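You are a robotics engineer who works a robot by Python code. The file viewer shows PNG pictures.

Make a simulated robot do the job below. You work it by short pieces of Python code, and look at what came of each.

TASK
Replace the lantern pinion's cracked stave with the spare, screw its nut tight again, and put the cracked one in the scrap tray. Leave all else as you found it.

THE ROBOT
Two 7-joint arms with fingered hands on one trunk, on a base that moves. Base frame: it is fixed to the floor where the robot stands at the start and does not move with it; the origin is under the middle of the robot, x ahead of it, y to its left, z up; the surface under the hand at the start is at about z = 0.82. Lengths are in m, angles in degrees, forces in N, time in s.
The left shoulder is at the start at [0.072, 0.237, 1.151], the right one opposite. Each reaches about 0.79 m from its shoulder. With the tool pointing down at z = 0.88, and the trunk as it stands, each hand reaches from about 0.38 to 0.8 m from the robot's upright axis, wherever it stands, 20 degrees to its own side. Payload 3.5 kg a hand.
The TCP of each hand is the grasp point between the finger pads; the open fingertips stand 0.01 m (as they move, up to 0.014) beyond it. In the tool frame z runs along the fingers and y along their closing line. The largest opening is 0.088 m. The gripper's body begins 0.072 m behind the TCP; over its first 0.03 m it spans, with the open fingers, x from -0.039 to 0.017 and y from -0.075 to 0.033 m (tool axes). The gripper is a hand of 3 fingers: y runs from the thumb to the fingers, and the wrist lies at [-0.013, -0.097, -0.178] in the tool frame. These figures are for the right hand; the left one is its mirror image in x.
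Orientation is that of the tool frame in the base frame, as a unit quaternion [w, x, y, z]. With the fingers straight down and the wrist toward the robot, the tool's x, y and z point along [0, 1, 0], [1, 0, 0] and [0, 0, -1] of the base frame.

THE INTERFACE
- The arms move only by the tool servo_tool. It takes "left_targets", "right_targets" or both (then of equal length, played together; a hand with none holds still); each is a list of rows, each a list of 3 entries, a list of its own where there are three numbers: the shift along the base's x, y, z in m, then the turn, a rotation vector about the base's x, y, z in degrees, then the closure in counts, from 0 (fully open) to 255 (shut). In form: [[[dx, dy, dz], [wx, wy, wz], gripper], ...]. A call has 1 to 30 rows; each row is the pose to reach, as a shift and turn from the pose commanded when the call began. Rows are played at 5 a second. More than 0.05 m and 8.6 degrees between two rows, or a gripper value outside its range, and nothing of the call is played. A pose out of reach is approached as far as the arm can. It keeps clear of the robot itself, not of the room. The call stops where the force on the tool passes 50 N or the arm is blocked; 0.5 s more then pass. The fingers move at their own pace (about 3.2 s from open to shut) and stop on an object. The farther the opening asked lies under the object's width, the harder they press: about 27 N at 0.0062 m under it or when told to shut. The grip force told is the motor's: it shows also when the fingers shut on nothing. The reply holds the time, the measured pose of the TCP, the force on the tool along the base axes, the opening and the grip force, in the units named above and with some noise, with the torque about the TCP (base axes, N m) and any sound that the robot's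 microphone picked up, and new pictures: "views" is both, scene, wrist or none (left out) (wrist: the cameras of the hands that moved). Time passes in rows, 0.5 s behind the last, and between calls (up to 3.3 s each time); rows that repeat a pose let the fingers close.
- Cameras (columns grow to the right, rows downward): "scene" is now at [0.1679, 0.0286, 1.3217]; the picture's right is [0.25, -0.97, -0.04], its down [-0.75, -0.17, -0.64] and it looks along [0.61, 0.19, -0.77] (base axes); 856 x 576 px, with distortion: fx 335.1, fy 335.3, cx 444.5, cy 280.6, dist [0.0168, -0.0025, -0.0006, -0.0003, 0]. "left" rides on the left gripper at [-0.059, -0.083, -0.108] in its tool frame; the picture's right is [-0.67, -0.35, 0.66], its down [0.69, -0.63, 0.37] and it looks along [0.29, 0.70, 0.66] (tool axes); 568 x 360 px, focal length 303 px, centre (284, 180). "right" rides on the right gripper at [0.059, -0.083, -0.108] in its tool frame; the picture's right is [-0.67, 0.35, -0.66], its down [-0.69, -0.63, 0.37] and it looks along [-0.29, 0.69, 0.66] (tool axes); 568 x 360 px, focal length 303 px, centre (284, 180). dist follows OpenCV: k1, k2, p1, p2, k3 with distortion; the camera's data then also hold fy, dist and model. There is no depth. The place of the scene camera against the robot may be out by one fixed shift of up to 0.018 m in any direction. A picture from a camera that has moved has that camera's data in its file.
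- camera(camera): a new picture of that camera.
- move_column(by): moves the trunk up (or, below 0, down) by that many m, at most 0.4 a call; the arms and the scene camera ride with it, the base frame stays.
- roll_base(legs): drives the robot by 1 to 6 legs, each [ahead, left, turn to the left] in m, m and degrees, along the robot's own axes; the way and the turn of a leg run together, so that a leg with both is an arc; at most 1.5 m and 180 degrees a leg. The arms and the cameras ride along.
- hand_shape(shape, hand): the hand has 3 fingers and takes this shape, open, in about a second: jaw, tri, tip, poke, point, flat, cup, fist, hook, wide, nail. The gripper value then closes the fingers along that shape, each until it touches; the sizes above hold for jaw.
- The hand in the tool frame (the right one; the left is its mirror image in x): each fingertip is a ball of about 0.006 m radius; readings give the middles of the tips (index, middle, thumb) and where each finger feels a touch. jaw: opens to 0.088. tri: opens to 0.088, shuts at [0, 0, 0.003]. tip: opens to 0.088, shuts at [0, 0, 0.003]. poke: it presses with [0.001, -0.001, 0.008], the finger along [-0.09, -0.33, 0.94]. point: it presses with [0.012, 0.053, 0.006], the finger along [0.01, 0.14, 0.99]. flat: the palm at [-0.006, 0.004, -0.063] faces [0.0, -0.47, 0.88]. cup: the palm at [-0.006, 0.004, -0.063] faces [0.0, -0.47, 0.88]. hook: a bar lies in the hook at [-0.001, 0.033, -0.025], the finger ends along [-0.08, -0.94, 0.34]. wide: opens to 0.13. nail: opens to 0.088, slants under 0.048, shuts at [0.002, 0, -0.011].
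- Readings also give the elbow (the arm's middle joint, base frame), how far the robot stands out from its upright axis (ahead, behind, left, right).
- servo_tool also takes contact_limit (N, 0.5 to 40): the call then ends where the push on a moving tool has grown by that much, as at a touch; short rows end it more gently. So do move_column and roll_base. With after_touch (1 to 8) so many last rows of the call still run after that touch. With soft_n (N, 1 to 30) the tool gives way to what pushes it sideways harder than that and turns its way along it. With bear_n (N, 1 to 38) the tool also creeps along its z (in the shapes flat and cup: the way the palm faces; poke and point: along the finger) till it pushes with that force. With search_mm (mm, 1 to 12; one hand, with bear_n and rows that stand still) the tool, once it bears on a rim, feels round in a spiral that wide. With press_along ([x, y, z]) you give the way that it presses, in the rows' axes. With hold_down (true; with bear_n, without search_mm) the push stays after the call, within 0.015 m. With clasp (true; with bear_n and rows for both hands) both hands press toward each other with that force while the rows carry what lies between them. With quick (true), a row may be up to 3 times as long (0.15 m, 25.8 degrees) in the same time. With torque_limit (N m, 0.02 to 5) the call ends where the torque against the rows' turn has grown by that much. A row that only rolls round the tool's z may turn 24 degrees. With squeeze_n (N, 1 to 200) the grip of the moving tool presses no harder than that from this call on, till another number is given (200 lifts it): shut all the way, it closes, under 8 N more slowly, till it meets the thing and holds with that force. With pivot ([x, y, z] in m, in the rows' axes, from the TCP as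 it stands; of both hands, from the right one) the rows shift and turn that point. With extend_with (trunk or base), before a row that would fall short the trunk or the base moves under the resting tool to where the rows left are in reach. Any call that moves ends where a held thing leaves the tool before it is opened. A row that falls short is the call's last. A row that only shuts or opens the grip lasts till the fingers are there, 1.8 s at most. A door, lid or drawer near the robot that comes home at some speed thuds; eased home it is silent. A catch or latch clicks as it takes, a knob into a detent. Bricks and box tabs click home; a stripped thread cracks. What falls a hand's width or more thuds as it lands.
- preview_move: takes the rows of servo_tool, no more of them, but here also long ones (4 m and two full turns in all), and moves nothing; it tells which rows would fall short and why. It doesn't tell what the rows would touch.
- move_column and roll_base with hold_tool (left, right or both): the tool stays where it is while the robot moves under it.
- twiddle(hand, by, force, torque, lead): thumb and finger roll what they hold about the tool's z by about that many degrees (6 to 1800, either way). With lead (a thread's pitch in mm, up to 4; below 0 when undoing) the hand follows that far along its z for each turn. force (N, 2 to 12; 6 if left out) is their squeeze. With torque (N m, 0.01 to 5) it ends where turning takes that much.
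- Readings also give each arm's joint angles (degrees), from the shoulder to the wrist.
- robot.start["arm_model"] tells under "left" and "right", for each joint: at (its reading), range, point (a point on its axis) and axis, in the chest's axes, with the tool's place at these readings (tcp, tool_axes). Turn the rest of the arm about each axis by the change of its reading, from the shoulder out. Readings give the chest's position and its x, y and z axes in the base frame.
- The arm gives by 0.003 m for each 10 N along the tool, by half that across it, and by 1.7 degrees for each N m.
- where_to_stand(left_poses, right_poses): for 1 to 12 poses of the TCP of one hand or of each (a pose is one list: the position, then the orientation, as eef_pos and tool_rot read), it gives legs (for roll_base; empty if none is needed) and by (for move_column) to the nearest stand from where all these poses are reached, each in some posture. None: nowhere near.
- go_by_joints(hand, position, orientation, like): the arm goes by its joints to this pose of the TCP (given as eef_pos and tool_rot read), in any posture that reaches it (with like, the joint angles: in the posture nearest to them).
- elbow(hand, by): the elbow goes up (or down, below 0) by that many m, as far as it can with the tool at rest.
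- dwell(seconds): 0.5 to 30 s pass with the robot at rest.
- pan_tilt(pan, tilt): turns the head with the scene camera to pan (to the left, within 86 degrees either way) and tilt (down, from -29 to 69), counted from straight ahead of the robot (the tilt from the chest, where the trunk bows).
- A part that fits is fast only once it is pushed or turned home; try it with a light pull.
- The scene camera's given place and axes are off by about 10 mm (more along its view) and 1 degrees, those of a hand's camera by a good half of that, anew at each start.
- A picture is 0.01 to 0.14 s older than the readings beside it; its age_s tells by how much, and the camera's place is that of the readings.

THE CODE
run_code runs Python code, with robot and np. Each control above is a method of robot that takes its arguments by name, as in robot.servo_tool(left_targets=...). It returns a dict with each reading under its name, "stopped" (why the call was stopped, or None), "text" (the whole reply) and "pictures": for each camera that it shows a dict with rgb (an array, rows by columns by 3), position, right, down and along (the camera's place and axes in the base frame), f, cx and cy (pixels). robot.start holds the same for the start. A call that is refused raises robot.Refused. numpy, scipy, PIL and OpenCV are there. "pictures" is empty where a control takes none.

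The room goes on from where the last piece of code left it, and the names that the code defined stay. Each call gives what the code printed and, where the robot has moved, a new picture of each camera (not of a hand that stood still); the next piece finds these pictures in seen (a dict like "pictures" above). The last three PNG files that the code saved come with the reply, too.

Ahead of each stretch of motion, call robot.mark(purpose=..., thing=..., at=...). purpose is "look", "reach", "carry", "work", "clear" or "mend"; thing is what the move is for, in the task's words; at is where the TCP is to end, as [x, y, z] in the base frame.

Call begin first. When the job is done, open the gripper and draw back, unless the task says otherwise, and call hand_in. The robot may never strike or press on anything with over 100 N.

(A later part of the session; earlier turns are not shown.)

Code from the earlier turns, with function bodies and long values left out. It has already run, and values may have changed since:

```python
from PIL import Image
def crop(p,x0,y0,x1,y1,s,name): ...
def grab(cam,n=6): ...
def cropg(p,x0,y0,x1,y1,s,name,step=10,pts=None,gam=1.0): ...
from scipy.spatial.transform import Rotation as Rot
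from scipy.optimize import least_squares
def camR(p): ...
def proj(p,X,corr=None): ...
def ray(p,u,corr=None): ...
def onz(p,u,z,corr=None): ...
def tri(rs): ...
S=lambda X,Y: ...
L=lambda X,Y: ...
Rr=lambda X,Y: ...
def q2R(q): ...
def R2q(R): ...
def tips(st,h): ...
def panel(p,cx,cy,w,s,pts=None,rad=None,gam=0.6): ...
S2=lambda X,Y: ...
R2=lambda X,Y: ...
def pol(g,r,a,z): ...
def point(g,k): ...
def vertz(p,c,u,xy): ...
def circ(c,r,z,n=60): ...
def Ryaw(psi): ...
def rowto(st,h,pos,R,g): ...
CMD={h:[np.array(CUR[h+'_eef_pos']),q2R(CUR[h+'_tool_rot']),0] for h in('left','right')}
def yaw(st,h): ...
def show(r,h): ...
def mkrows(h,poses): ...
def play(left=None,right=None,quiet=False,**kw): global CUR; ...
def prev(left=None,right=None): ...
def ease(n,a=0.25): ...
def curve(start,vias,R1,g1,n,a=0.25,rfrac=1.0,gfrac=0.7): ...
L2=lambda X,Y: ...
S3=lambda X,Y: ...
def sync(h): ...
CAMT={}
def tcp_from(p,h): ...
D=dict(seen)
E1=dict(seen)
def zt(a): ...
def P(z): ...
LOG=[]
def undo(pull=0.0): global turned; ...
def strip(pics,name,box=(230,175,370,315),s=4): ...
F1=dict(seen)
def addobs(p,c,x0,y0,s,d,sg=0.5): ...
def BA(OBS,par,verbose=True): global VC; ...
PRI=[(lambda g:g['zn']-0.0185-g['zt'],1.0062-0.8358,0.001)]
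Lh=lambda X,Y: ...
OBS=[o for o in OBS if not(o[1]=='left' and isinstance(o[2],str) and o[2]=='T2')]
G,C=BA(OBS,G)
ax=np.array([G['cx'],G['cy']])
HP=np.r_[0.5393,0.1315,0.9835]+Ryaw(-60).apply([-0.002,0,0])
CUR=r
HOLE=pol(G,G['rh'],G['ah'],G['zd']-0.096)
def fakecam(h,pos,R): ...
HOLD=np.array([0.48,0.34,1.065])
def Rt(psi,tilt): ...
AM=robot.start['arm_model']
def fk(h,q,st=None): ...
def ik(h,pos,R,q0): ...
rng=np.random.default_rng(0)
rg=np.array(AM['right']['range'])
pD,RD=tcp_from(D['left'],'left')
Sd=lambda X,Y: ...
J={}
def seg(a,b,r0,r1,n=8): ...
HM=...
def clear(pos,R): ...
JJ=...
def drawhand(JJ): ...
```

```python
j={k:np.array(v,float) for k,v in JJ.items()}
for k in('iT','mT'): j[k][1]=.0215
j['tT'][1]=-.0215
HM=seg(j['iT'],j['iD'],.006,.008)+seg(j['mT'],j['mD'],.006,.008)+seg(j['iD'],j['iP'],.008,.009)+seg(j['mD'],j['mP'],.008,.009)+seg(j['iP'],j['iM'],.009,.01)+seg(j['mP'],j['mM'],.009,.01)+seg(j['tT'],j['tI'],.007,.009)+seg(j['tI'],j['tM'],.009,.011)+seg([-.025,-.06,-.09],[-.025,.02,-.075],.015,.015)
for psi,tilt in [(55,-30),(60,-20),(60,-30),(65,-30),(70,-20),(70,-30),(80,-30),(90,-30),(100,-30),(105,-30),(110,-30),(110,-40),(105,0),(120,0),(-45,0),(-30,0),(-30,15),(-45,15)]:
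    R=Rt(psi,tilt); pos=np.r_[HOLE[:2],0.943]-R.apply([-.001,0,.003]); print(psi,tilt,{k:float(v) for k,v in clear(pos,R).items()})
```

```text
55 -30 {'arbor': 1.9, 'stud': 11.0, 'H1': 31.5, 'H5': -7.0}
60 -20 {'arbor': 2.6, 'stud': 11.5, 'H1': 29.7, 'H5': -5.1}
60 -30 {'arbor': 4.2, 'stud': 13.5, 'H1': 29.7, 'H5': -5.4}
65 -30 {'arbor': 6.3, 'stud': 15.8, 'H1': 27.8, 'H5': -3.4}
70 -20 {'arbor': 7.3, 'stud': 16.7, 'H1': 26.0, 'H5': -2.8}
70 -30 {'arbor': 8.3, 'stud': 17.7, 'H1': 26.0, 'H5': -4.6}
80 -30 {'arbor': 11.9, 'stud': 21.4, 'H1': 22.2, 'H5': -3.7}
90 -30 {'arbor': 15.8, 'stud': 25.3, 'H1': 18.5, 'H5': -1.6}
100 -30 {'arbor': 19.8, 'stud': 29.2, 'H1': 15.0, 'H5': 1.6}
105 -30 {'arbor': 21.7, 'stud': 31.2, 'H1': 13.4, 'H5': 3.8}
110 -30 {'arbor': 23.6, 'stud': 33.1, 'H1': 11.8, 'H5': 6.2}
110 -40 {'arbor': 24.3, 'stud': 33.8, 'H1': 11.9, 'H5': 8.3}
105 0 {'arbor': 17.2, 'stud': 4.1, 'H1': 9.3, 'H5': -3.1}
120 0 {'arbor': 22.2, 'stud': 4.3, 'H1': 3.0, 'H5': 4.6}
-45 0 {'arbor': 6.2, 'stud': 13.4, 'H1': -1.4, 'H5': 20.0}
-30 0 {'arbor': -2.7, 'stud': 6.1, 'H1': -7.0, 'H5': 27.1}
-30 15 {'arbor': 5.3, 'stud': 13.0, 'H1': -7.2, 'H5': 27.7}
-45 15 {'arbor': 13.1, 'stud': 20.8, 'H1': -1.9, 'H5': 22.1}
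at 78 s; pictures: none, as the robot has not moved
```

```python
for psi,tilt in [(110,-30),(115,-30),(110,-40),(105,-45),(110,-50),(105,-60),(-55,15),(-60,25)]:
    R=Rt(psi,tilt); pos=np.r_[HOLE[:2],0.943]-R.apply([-.001,0,.003])
    rp=curve(CMD['right'],[pos+[-.01,-.02,.09],pos+[0,0,.05]],R,160,16)+[(pos+[0,0,.03],R,160),(pos,R,160)]
    lp=[(HP+[0,0,.08],Ryaw(-60),165)]+[(HOLD,Ryaw(-60),165)]*17
    q=np.array(CUR['right_joint angles'])
    for p_,R_,_ in rp: q,e=ik('right',p_,R_,q)
    print(psi,tilt,{k:float(v) for k,v in clear(pos,R).items()},q.round(0),round(e,1),fk('right',q)[2][3],robot.preview_move(left_targets=mkrows('left',lp),right_targets=mkrows('right',rp))['text'].split('\n')[0][:130])
    for q0 in ([85,25,-55,90,120,-60,-20],[95,30,-70,90,-60,50,140]):
        q,e=ik('right',pos,R,np.array(q0,float)); print('    alt',q.round(0),round(e,1),fk('right',q)[2][3])
```

```text
110 -30 {'arbor': 23.6, 'stud': 33.1, 'H1': 11.8, 'H5': 6.2} [ 131.   20. -131.   92. -109.  -13. -161.] 0.0 [ 0.337  -0.1694  1.306 ] every row is in reach
    alt [ 80.  27. -64.  93.  90. -58. -26.] 0.0 [ 0.3682 -0.2727  1.0816]
    alt [  99.   32.  -89.   93. -100.   33.  135.] 0.0 [ 0.3777 -0.2669  1.1783]
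115 -30 {'arbor': 25.5, 'stud': 34.0, 'H1': 9.8, 'H5': 8.6} [ 131.   19. -132.   90. -117.  -20. -153.] 0.0 [ 0.3378 -0.1682  1.3039] every row is in reach
    alt [ 80.  27. -63.  91.  96. -59. -35.] 0.0 [ 0.3681 -0.2725  1.081 ]
    alt [ 99.  32. -88.  91. -90.  34. 121.] 0.0 [ 0.3778 -0.2681  1.1742]
110 -40 {'arbor': 24.3, 'stud': 33.8, 'H1': 11.9, 'H5': 8.3} [ 112.   32. -107.  100. -139.   15. -172.] 0.0 [ 0.3707 -0.2502  1.2337] every row is in reach
    alt [ 74.  27. -61.  99.  74. -57. -24.] 0.0 [ 0.3569 -0.2842  1.0501]
    alt [  92.   34.  -83.  100. -127.   35.  148.] 0.0 [ 0.3753 -0.2858  1.1432]
105 -45 {'arbor': 22.8, 'stud': 32.3, 'H1': 13.4, 'H5': 6.9} [ 103.   33.  -98.  104. -156.   31. -171.] 0.0 [ 0.3761 -0.2661  1.1962] every row is in reach
    alt [ 71.  26. -60. 104.  60. -59. -14.] 0.0 [ 0.3504 -0.2836  1.0333]
    alt [  86.   32.  -78.  104. -148.   44.  157.] 0.0 [ 0.372  -0.2887  1.1132]
110 -50 {'arbor': 25.2, 'stud': 34.6, 'H1': 11.9, 'H5': 10.0} [ 100.   34.  -97.  105. -163.   27. -172.] 0.0 [ 0.3759 -0.2787  1.1821] every row is in reach
    alt [ 67.  27. -58. 104.  59. -55. -25.] 0.0 [ 0.341  -0.2918  1.0164]
    alt [  83.   33.  -77.  105. -149.   40.  152.] 0.0 [ 0.3672 -0.2998  1.0981]
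105 -60 {'arbor': 24.3, 'stud': 33.8, 'H1': 13.3, 'H5': 9.5} [ 103.   33.  -98.  105. -164.   33. -172.] 29.0 [ 0.3765 -0.2669  1.1923] right hand would fall short: row 10, 11, 12, 13, 14, 15, 16, 17, 18 (row 10: joint 5 at its end (1 is at the shoulder); short by 0
    alt [ 63.  26. -61. 109.  36. -54. -13.] 0.0 [ 0.331  -0.2937  0.9987]
    alt [  59.   24.  -55.  107. -164.   54.  126.] 10.0 [ 0.3198 -0.2911  0.9801]
-55 15 {'arbor': 18.5, 'stud': 24.9, 'H1': -2.0, 'H5': 18.3} [ 110.    4.  -89.   72. -152.  121.  -71.] 0.0 [ 0.3528 -0.1106  1.1853] every row is in reach
    alt [  65.  -23.  -29.   71.   46. -163.  172.] 2.7 [ 0.2641 -0.0629  0.9905]
    alt [ 137.   -5. -125.   71.  134.  -79.  172.] 0.0 [ 0.2856 -0.0447  1.2794]
-60 25 {'arbor': 21.5, 'stud': 27.2, 'H1': 0.0, 'H5': 16.8} [ 108.    5.  -89.   77. -159.  123.  -59.] 0.0 [ 0.356  -0.117   1.1787] every row is in reach
    alt [  59.  -23.  -32.   76.   33. -154.  172.] 2.4 [ 0.2506 -0.0684  0.9702]
    alt [ 152.  -17. -141.   76.  148.  -57.  172.] 0.0 [0.2187 0.0061 1.2908]
at 78 s; pictures: scene
```

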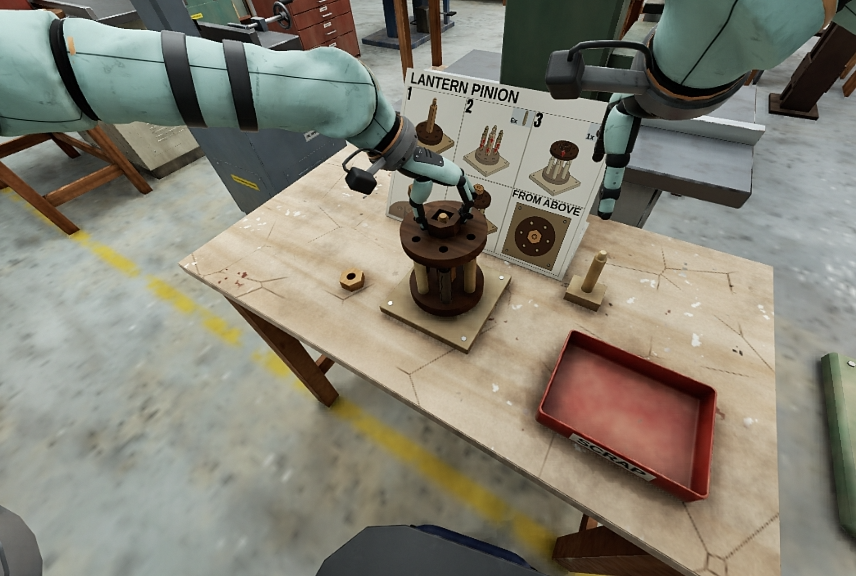

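```python
RS=Rt(108,-35); GO=np.array([-.001,0,.003]); ZC=0.942
GP=np.r_[HOLE[:2],ZC]-RS.apply(GO)
PRE=GP-RS.apply([0,0,.035])
sync('right')
lp=[(HP+[0,0,d],Ryaw(-60),165) for d in (0.026,0.034,0.046,0.060,0.074)]
lp+=curve([lp[-1][0],Ryaw(-60),165],[HP+[0,0,.095],HOLD+[0,0,.01]],Ryaw(-60),165,10)
rp=[tuple(CMD['right'])]*4+curve(CMD['right'],[PRE+[-.02,-.03,.07],PRE],RS,172,18,a=0.2,rfrac=0.98)
lp+=[lp[-1]]*(len(rp)-len(lp))
print(np.array([p[0] for p in lp[:10]]))
prev(left=lp,right=rp)
robot.mark(purpose='reach',thing='cracked stave',at=[float(v) for v in GP])
r=play(left=lp,right=rp); print(PRE,r['right_joint angles'],r['right_fingertips'])
```

```text
[[0.5376 0.1305 1.0095]
 [0.5376 0.1305 1.0175]
 [0.5376 0.1305 1.0295]
 [0.5376 0.1305 1.0435]
 [0.5376 0.1305 1.0575]
 [0.5376 0.1305 1.0636]
 [0.5345 0.1418 1.0736]
 [0.5265 0.1708 1.0763]
 [0.5185 0.2    1.077 ]
 [0.5105 0.2291 1.0769]]
every row is in reach
left fingertips at the last pose, as now bent (base frame): [[0.49, 0.315, 1.072], [0.502, 0.322, 1.072], [0.467, 0.364, 1.072]]
right fingertips at the last pose, as now bent (base frame): [[0.455, 0.157, 0.971], [0.466, 0.162, 0.978], [0.489, 0.064, 0.974]]
t 84.0 stop None pos [0.4801, 0.3414, 1.0747] yaw (-59.98, array([0.08, 0.14])) F [-0.3, -0.3, -2.3] M [-0.02, 0.02, -0.01] w 0.037 gf 25.0
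    left_touch: [[-0.0042, 0.0244, 0.0034], [0.0089, 0.0241, 0.0044], [-0.0001, -0.0241, 0.0031]]
    left joints allow a turn about the tool's z of: [20.0, -160.0]
    right joints allow a turn about the tool's z of: [30.0, -20.0]
t 84.0 stop None pos [0.4725, 0.1121, 0.9753] yaw (108.16, array([31.11, 10.38])) F [0.7, 0.4, 0.4] M [-0.01, 0.02, -0.04] w 0.0289 gf 0.2
    left_touch: [[-0.0042, 0.0244, 0.0034], [0.0089, 0.0241, 0.0044], [-0.0001, -0.0241, 0.0031]]
    left joints allow a turn about the tool's z of: [20.0, -160.0]
    right joints allow a turn about the tool's z of: [30.0, -20.0]
[0.4736 0.1122 0.9726] [123.8, 32.8, -113.6, 104.4, -131.6, 9.6, -161.9] [[0.0049, 0.0202, 0.0031], [-0.0084, 0.0205, 0.0037], [0.0001, -0.0212, 0.0024]]
at 84 s; pictures: scene, right, left
```

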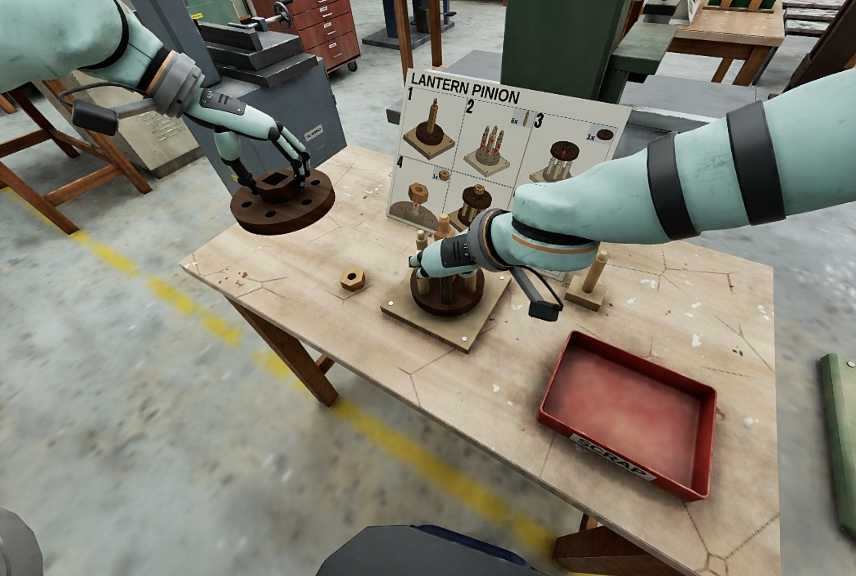

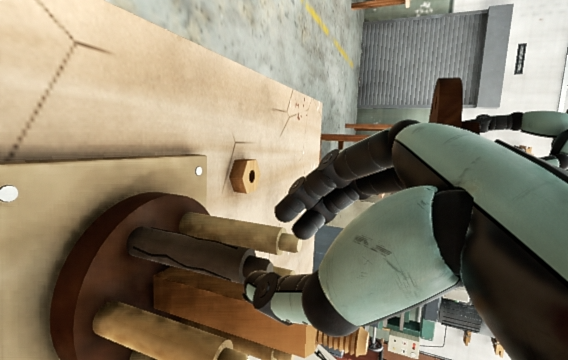

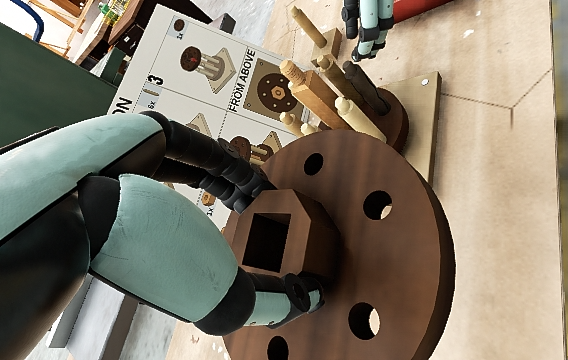

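```python
M1=dict(seen); print(tcp_from(M1['right'],'right')[0],tcp_from(M1['left'],'left')[0])
ZL=G['zd']-0.096
def stave(c,z0): return np.vstack([circ(c,.01,z0,20),circ(c,.01,z0+.081,20),circ(c,.005,z0+.0935,12)])
Mo=np.vstack([stave(point(G,'H%d'%i),ZL) for i in (0,1,5)]+[circ(ax,.066,ZL)]+[point(G,k) for k in('Sn','Sl','Cl','Cn')]+[tips(CUR,'right')])
cropg(M1['right'],0,140,340,360,4.5,'a.png',gam=0.6,pts=proj(M1['right'],Mo,C['right']),step=0)
cropg(M1['left'],270,20,450,160,8,'b.png',gam=0.7,pts=proj(M1['left'],Mo,C['left']),step=0)
```

```text
[0.4758 0.111  0.9754] [0.4802 0.3395 1.0748]
at 84 s; pictures: a.png, b.png
```

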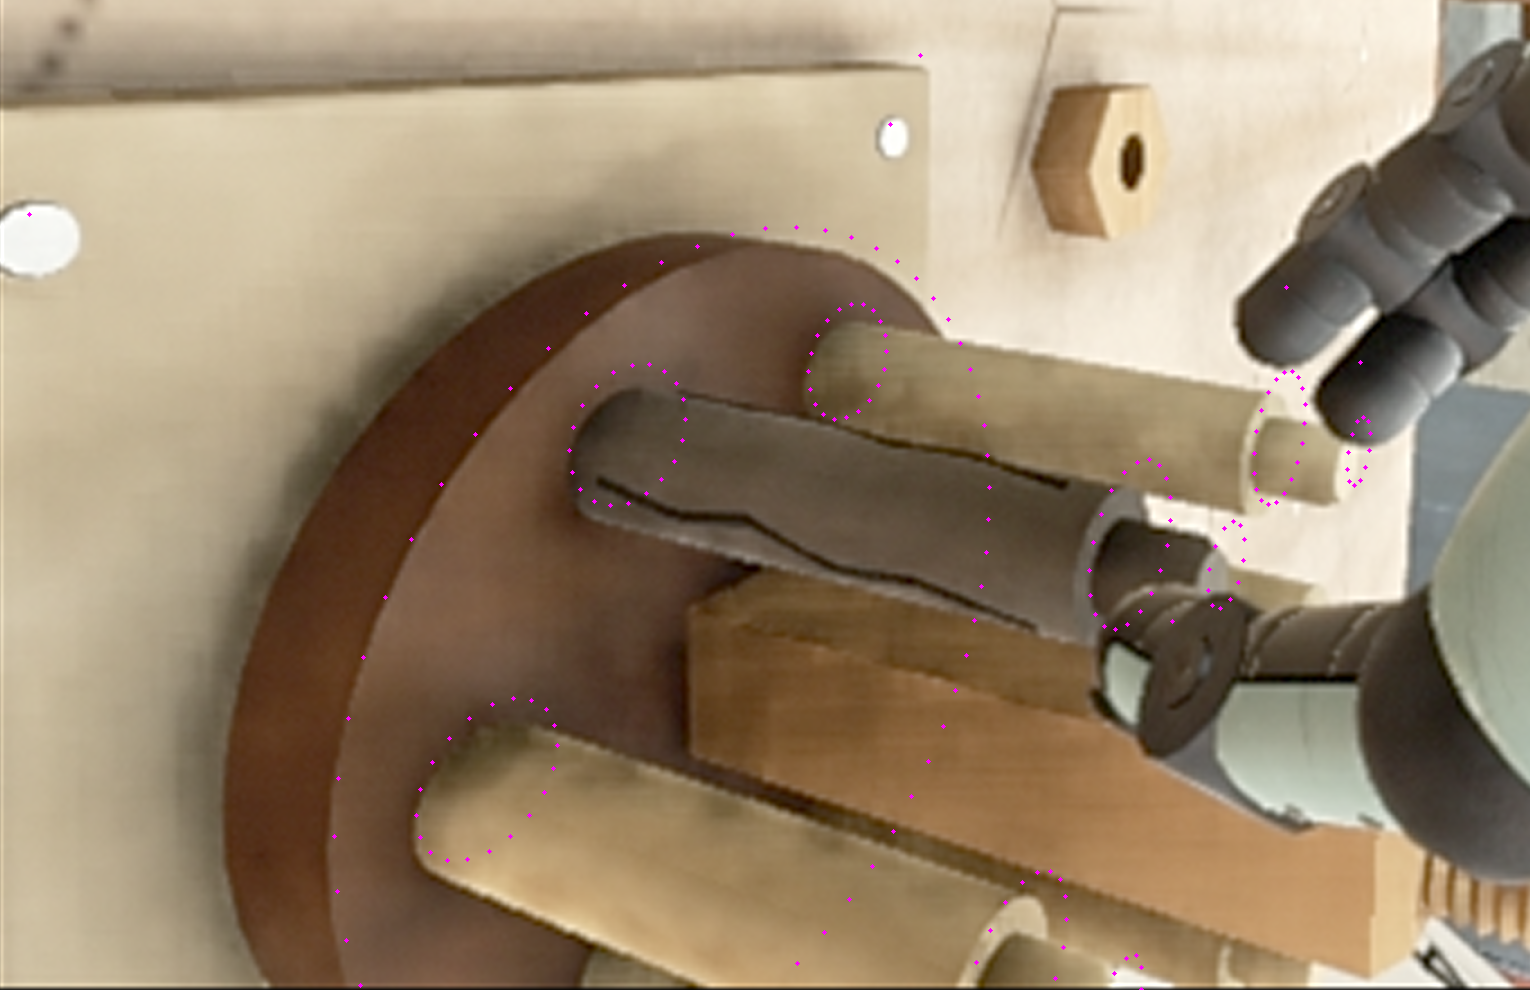

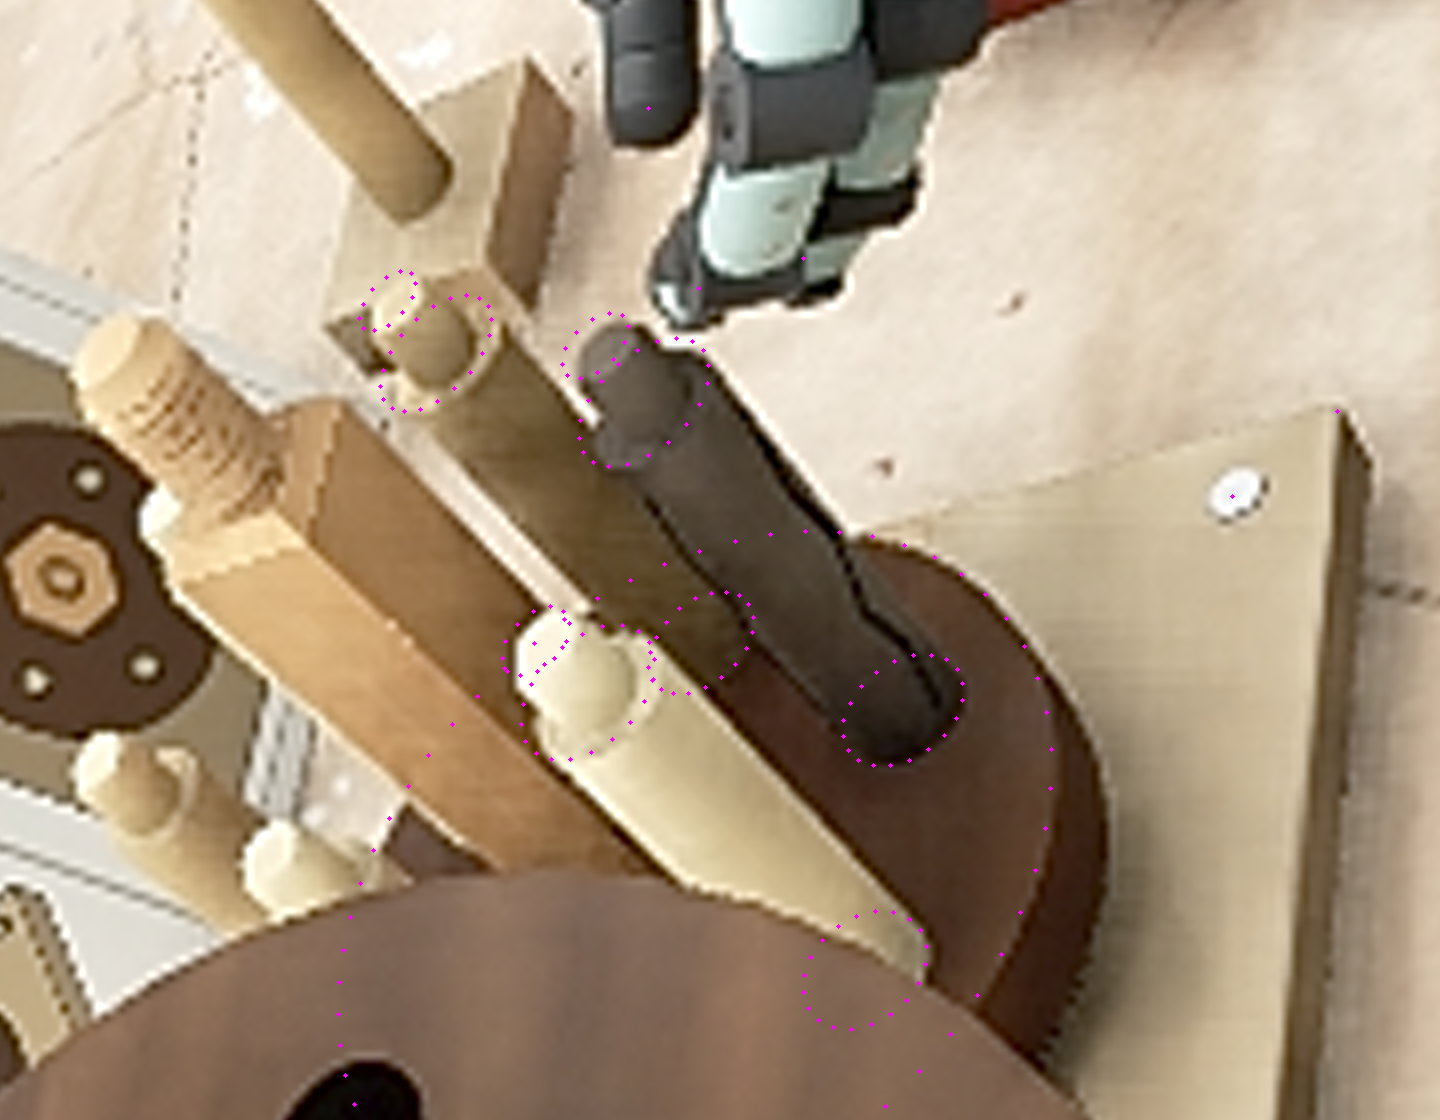

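```python
for t,r in LOG:
    p=r['pictures']['left']; Rq=q2R(r['left_tool_rot'])
    print(t,np.array(r['left_eef_pos'])-[0,0,zt(t)],tcp_from(p,'left')[0]-[0,0,zt(t)],Rq.inv().apply(p['position']-r['left_eef_pos']))
print(CAMT['right'][0],q2R(CUR['right_tool_rot']).inv().apply(M1['right']['position']-CUR['right_eef_pos']))
```

```text
360.0 [0.54   0.1325 0.0003] [ 0.5399  0.1322 -0.    ] [-0.0584 -0.0839 -0.1085]
540.0 [0.5403 0.1329 0.0007] [0.5398 0.1322 0.0001] [-0.0582 -0.0843 -0.1084]
720.0 [0.5401 0.1315 0.0014] [0.5399 0.1311 0.001 ] [-0.0582 -0.0839 -0.1087]
900.0 [0.5392 0.1333 0.0014] [0.5406 0.1311 0.0009] [-0.0602 -0.0853 -0.1084]
1080.0 [0.5402 0.132  0.0011] [ 0.5411  0.1305 -0.0001] [-0.0597 -0.0847 -0.1077]
1260.0 [0.5403 0.1329 0.0011] [0.5408 0.1326 0.0004] [-0.0589 -0.0838 -0.1082]
1440.0 [0.539  0.1305 0.0026] [0.5396 0.1326 0.0024] [-0.0582 -0.0816 -0.1087]
[ 0.0608 -0.0819 -0.1085] [ 0.0583 -0.0839 -0.1071]
at 84 s; pictures: none, as the robot has not moved
```

```python
CAMT['right']=(np.array([.059,-.083,-.108]),CAMT['right'][1]); CAMT['left']=(np.array([-.059,-.0833,-.1083]),CAMT['left'][1])
G.update(zl=ZL,ls=0.080,lt=0.012,nx=.53,ny=.32,rx=.474,ry=.112,rz=.975)
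sh=lambda i:(lambda g:pol(g,g['rh'],g['ah']+60*i,g['zl']+g['ls']))
tp=lambda i:(lambda g:pol(g,g['rh'],g['ah']+60*i,g['zl']+g['ls']+g['lt']))
bt=lambda i:(lambda g:pol(g,g['rh'],g['ah']+60*i,g['zl']))
nutp=lambda g:np.array([g['nx'],g['ny'],g['zt']+.0185])
ft=np.array(CUR['right_fingertips'])
tipf=lambda i:(lambda g,v=RS.apply(ft[i]):np.array([g['rx'],g['ry'],g['rz']])+v)
addobs(M1['right'],'right',0,140,4.5,{'Sn':(35,238),'Sl':(893,137),'Cl':(927,70),sh(5):(1266,452),nutp:(1132,162)},0.5)
addobs(M1['right'],'right',0,140,4.5,{sh(0):(1112,565),bt(0):(628,457),bt(1):(486,798),tipf(0):(1282,319),tipf(1):(1363,397)},1.0)
addobs(M1['left'],'left',270,20,8,{'Sn':(1237,493),'Cn':(1338,406),tp(0):(606,355),tp(1):(398,305),tp(5):(545,641),tp(3):(97,759),tp(4):(271,852),bt(0):(903,710),'B1':(524,58),'B0':(482,262),'B2':(322,322),'T1':(573,115)},0.5)
addobs(M1['left'],'left',270,20,8,{tipf(2):(650,107),tipf(0):(694,290)},1.0)
PRI+=[('rx',.4737,.001),('ry',.1120,.001),('rz',.9745,.001)]
G,C=BA(OBS,G)
HOLE=bt(0)(G); print(HOLE,CMD['right'][0])
```

```text
{'cx': (0.5396, 0.0003), 'cy': (0.1312, 0.0003), 'zd': (0.9683, 0.0005), 'rh': (0.046, 0.0001), 'ah': (195.1334, 0.1591), 'zn': (1.01, 0.0005), 'rn': (0.0241, 0.0001), 'an': (104.7145, 0.2411), 'zp': (0.8371, 0.0009), 'rs': (0.106, 0.0003), 'rc': (0.1259, 0.0003), 'ap': (120.1875, 0.1547), 'zs': (0.8398, 0.0008), 'sx': (0.5991, 0.0008), 'sy': (-0.1123, 0.0007), 'sz': (0.9352, 0.0009), 'szh': (0.9226, 0.0009), 'zb': (0.8419, 0.001), 'zt': (0.8214, 0.001), 'zl': (0.8713, 0.0009), 'ls': (0.0788, 0.0007), 'lt': (0.0135, 0.0007), 'nx': (0.5275, 0.0013), 'ny': (0.3206, 0.0021), 'rx': (0.4745, 0.0006), 'ry': (0.1125, 0.0007), 'rz': (0.9747, 0.0006)}
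{'scene': array([ 0.0144, -0.006 , -0.003 , -0.0011,  0.0124,  0.0116]), 'left': array([ 0.0043,  0.0004,  0.0063, -0.0034, -0.0053, -0.0018]), 'right': array([-0.0008, -0.0015,  0.0054, -0.0047,  0.0043,  0.002 ])}
big left <function <lambda>.<locals>.<lambda> at 0x7ffb3dff8180> (356.75, 56.25) [12.5678 -2.4453]
rms 0.8331515458888178
[0.4953 0.1192 0.8713] [0.4736 0.1122 0.9726]
at 84 s; pictures: none, as the robot has not moved
```

```python
o=OBS[-1]; OBS[-1]=(o[0],o[1],tipf(1),o[3],o[4]); G,C=BA(OBS,G,False); HOLE=bt(0)(G)
CMD['right'][0]=np.array([G['rx'],G['ry'],G['rz']]); print(CMD['right'][0],HOLE)
ZC=0.940; GO=np.array([-.0015,0,.003]); GP=np.r_[HOLE[:2],ZC]-RS.apply(GO)
rp=curve(CMD['right'],[GP],RS,170,6)
r=play(right=rp,contact_limit=4)
if not r['stopped']:
    N0p=robot.camera(camera='right')['pictures']['right']
    r=play(right=[(GP,RS,230)]*3,squeeze_n=18); print(GP,r['right_fingertips'])
```

```text
[0.4738 0.1117 0.9748] [0.4953 0.1192 0.8712]
t 86.0 stop None pos [0.491, 0.1179, 0.9429] yaw (108.27, array([31.1 , 10.41])) F [0.4, -0.7, 0.4] M [0.01, -0.04, 0.01] w 0.0289 gf 0.1
    left_touch: [[-0.0043, 0.0242, 0.0033], [0.0085, 0.0236, 0.0043], [0.0009, -0.0236, 0.0032]]
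    right joints allow a turn about the tool's z of: [20.0, -20.0]
t 87.8 stop None pos [0.491, 0.1191, 0.9418] yaw (108.27, array([31.1 , 10.41])) F [0.2, -0.1, -0.3] M [0.0, 0.01, 0.01] w 0.0123 gf 11.2
    left_mean force: [0.1, -0.04, -1.5]
    left_touch: [[-0.0042, 0.024, 0.0028], [0.0089, 0.024, 0.004], [0.0006, -0.0247, 0.0036]]
    right_mean force: [-0.03, 0.17, 0.11]
    right_touch: [[0.0025, 0.0059, 0.0035], [-0.0079, 0.0082, 0.0029], [-0.0022, -0.009, 0.0027]]
    right joints allow a turn about the tool's z of: [20.0, -20.0]
[0.4925 0.1183 0.9416] [[0.0055, 0.0087, 0.003], [-0.0092, 0.0123, 0.0025], [0.0008, -0.013, 0.0018]]
at 88 s; pictures: scene, right
```

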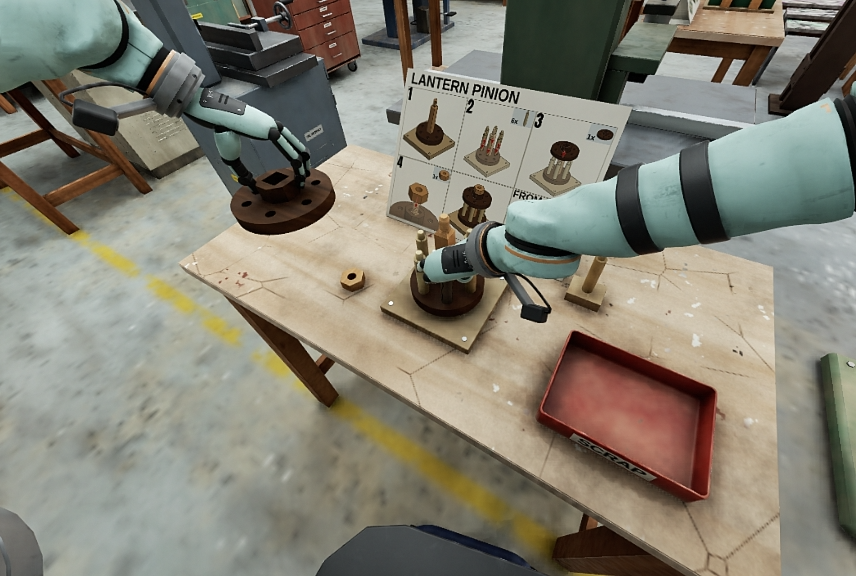

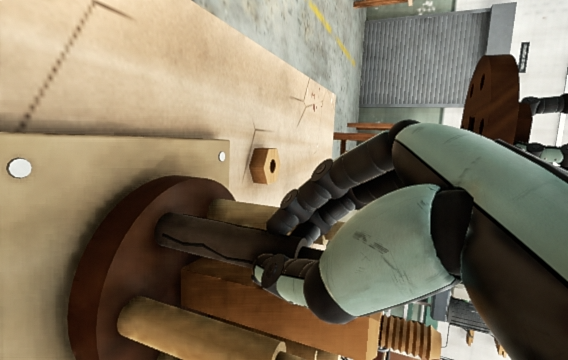

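```python
N1={'right':seen['right'],'left':robot.camera(camera='left')['pictures']['left']}; stN1=CUR
def stave(c,z0): return np.vstack([circ(c,.0095,z0,20),circ(c,.0095,z0+.080,20),circ(c,.0045,z0+.0925,12)])
Mo=np.vstack([stave(point(G,'H%d'%i),G['zl']) for i in (0,1,5)]+[circ(ax,.0655,G['zl'])]+[point(G,k) for k in('Sn','Sl','Cl','Cn')])
def both(N,extra=None):
    M_=np.vstack([Mo,tips(CUR,'right')]+([extra] if extra is not None else []))
    cropg(N['right'],0,130,340,360,4.5,'a.png',gam=0.55,pts=proj(N['right'],M_,C['right']),step=0)
    cropg(N['left'],270,20,450,160,8,'b.png',gam=0.6,pts=proj(N['left'],M_,C['left']),step=0)
both(N1); print(tcp_from(N1['right'],'right')[0],tcp_from(N0p,'right')[0])
```

```text
[0.4917 0.117  0.9427] [0.4912 0.1171 0.9427]
at 88 s; pictures: a.png, b.png
```

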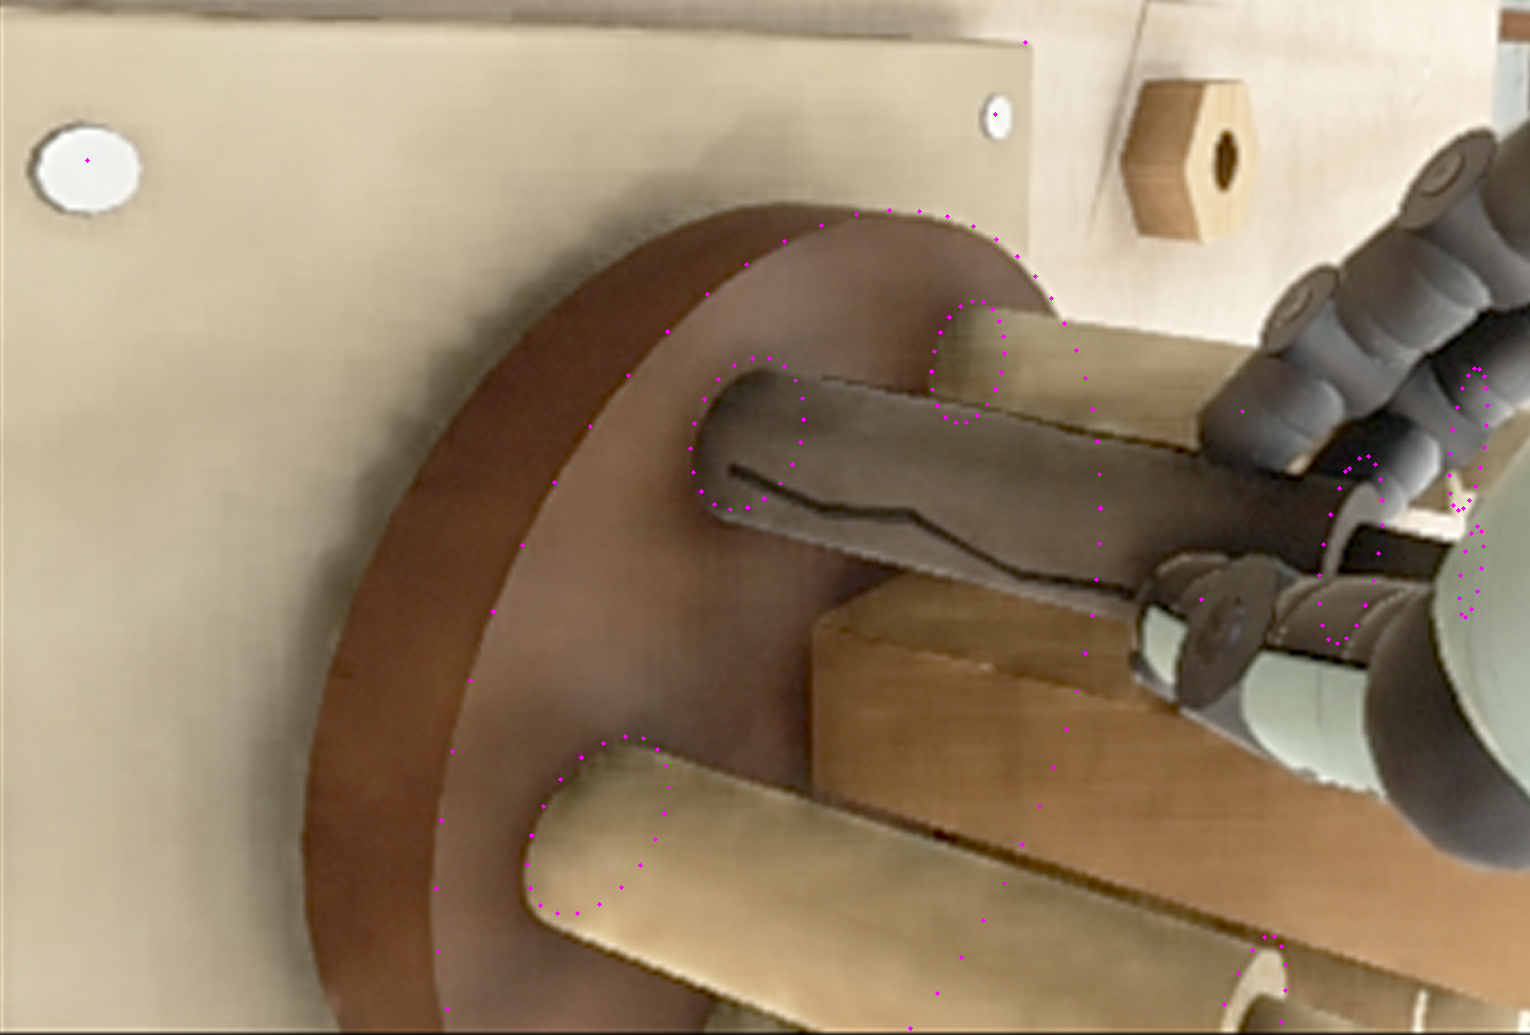

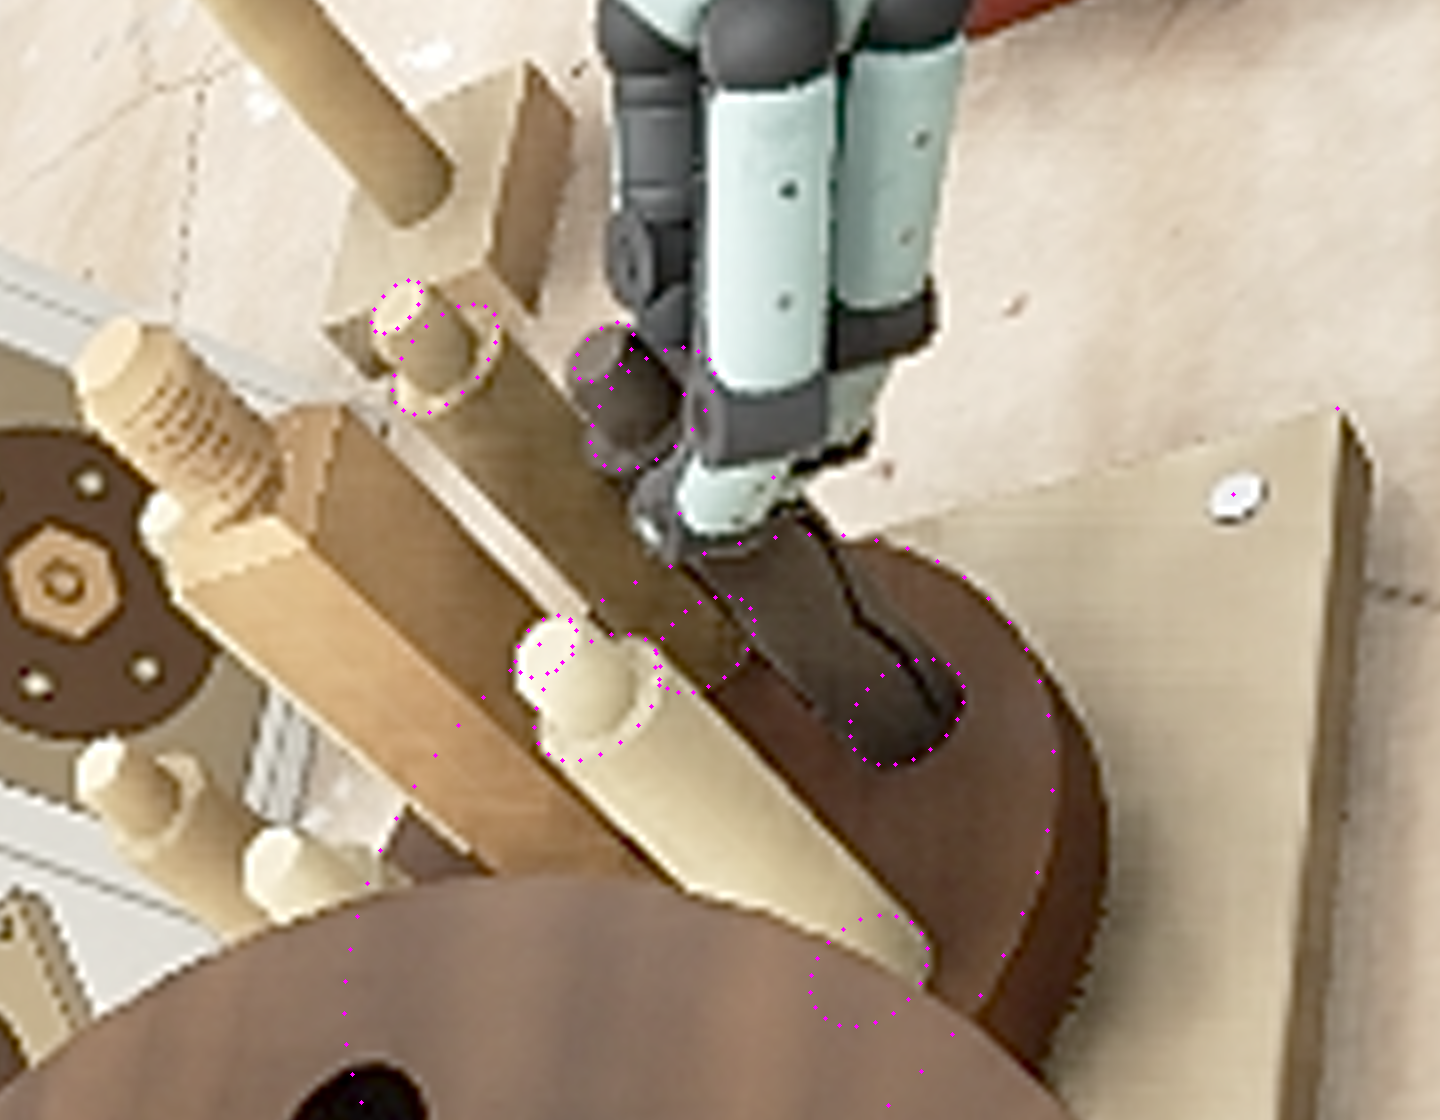

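```python
robot.mark(purpose='work',thing='cracked stave',at=[float(GP[0]),float(GP[1]),float(GP[2]+.028)])
r=play(right=[(GP+[0,0,d],RS,230) for d in (.001,.003,.006,.010,.015,.020,.025,.028)],contact_limit=10); print(r['right_fingertips'])
N2={c:robot.camera(camera=c)['pictures'][c] for c in('left','right')}; both(N2)
```

```text
t 89.8 stop None pos [0.4914, 0.1183, 0.9701] yaw (108.02, array([31.15, 10.24])) F [0.8, 0.1, -0.1] M [0.0, 0.01, 0.02] w 0.0122 gf 12.0
    left_touch: [[-0.0041, 0.0239, 0.0034], [0.0087, 0.0235, 0.0041], [0.0009, -0.0238, 0.0026]]
    right_touch: [[0.0034, 0.0054, 0.0049], [-0.0077, 0.0082, 0.0029], [-0.0009, -0.0093, 0.0035]]
    right joints allow a turn about the tool's z of: [30.0, -20.0]
[[0.0055, 0.0087, 0.003], [-0.0092, 0.0123, 0.0025], [0.0, -0.0127, 0.0021]]
at 90 s; pictures: scene, right, a.png, b.png
```

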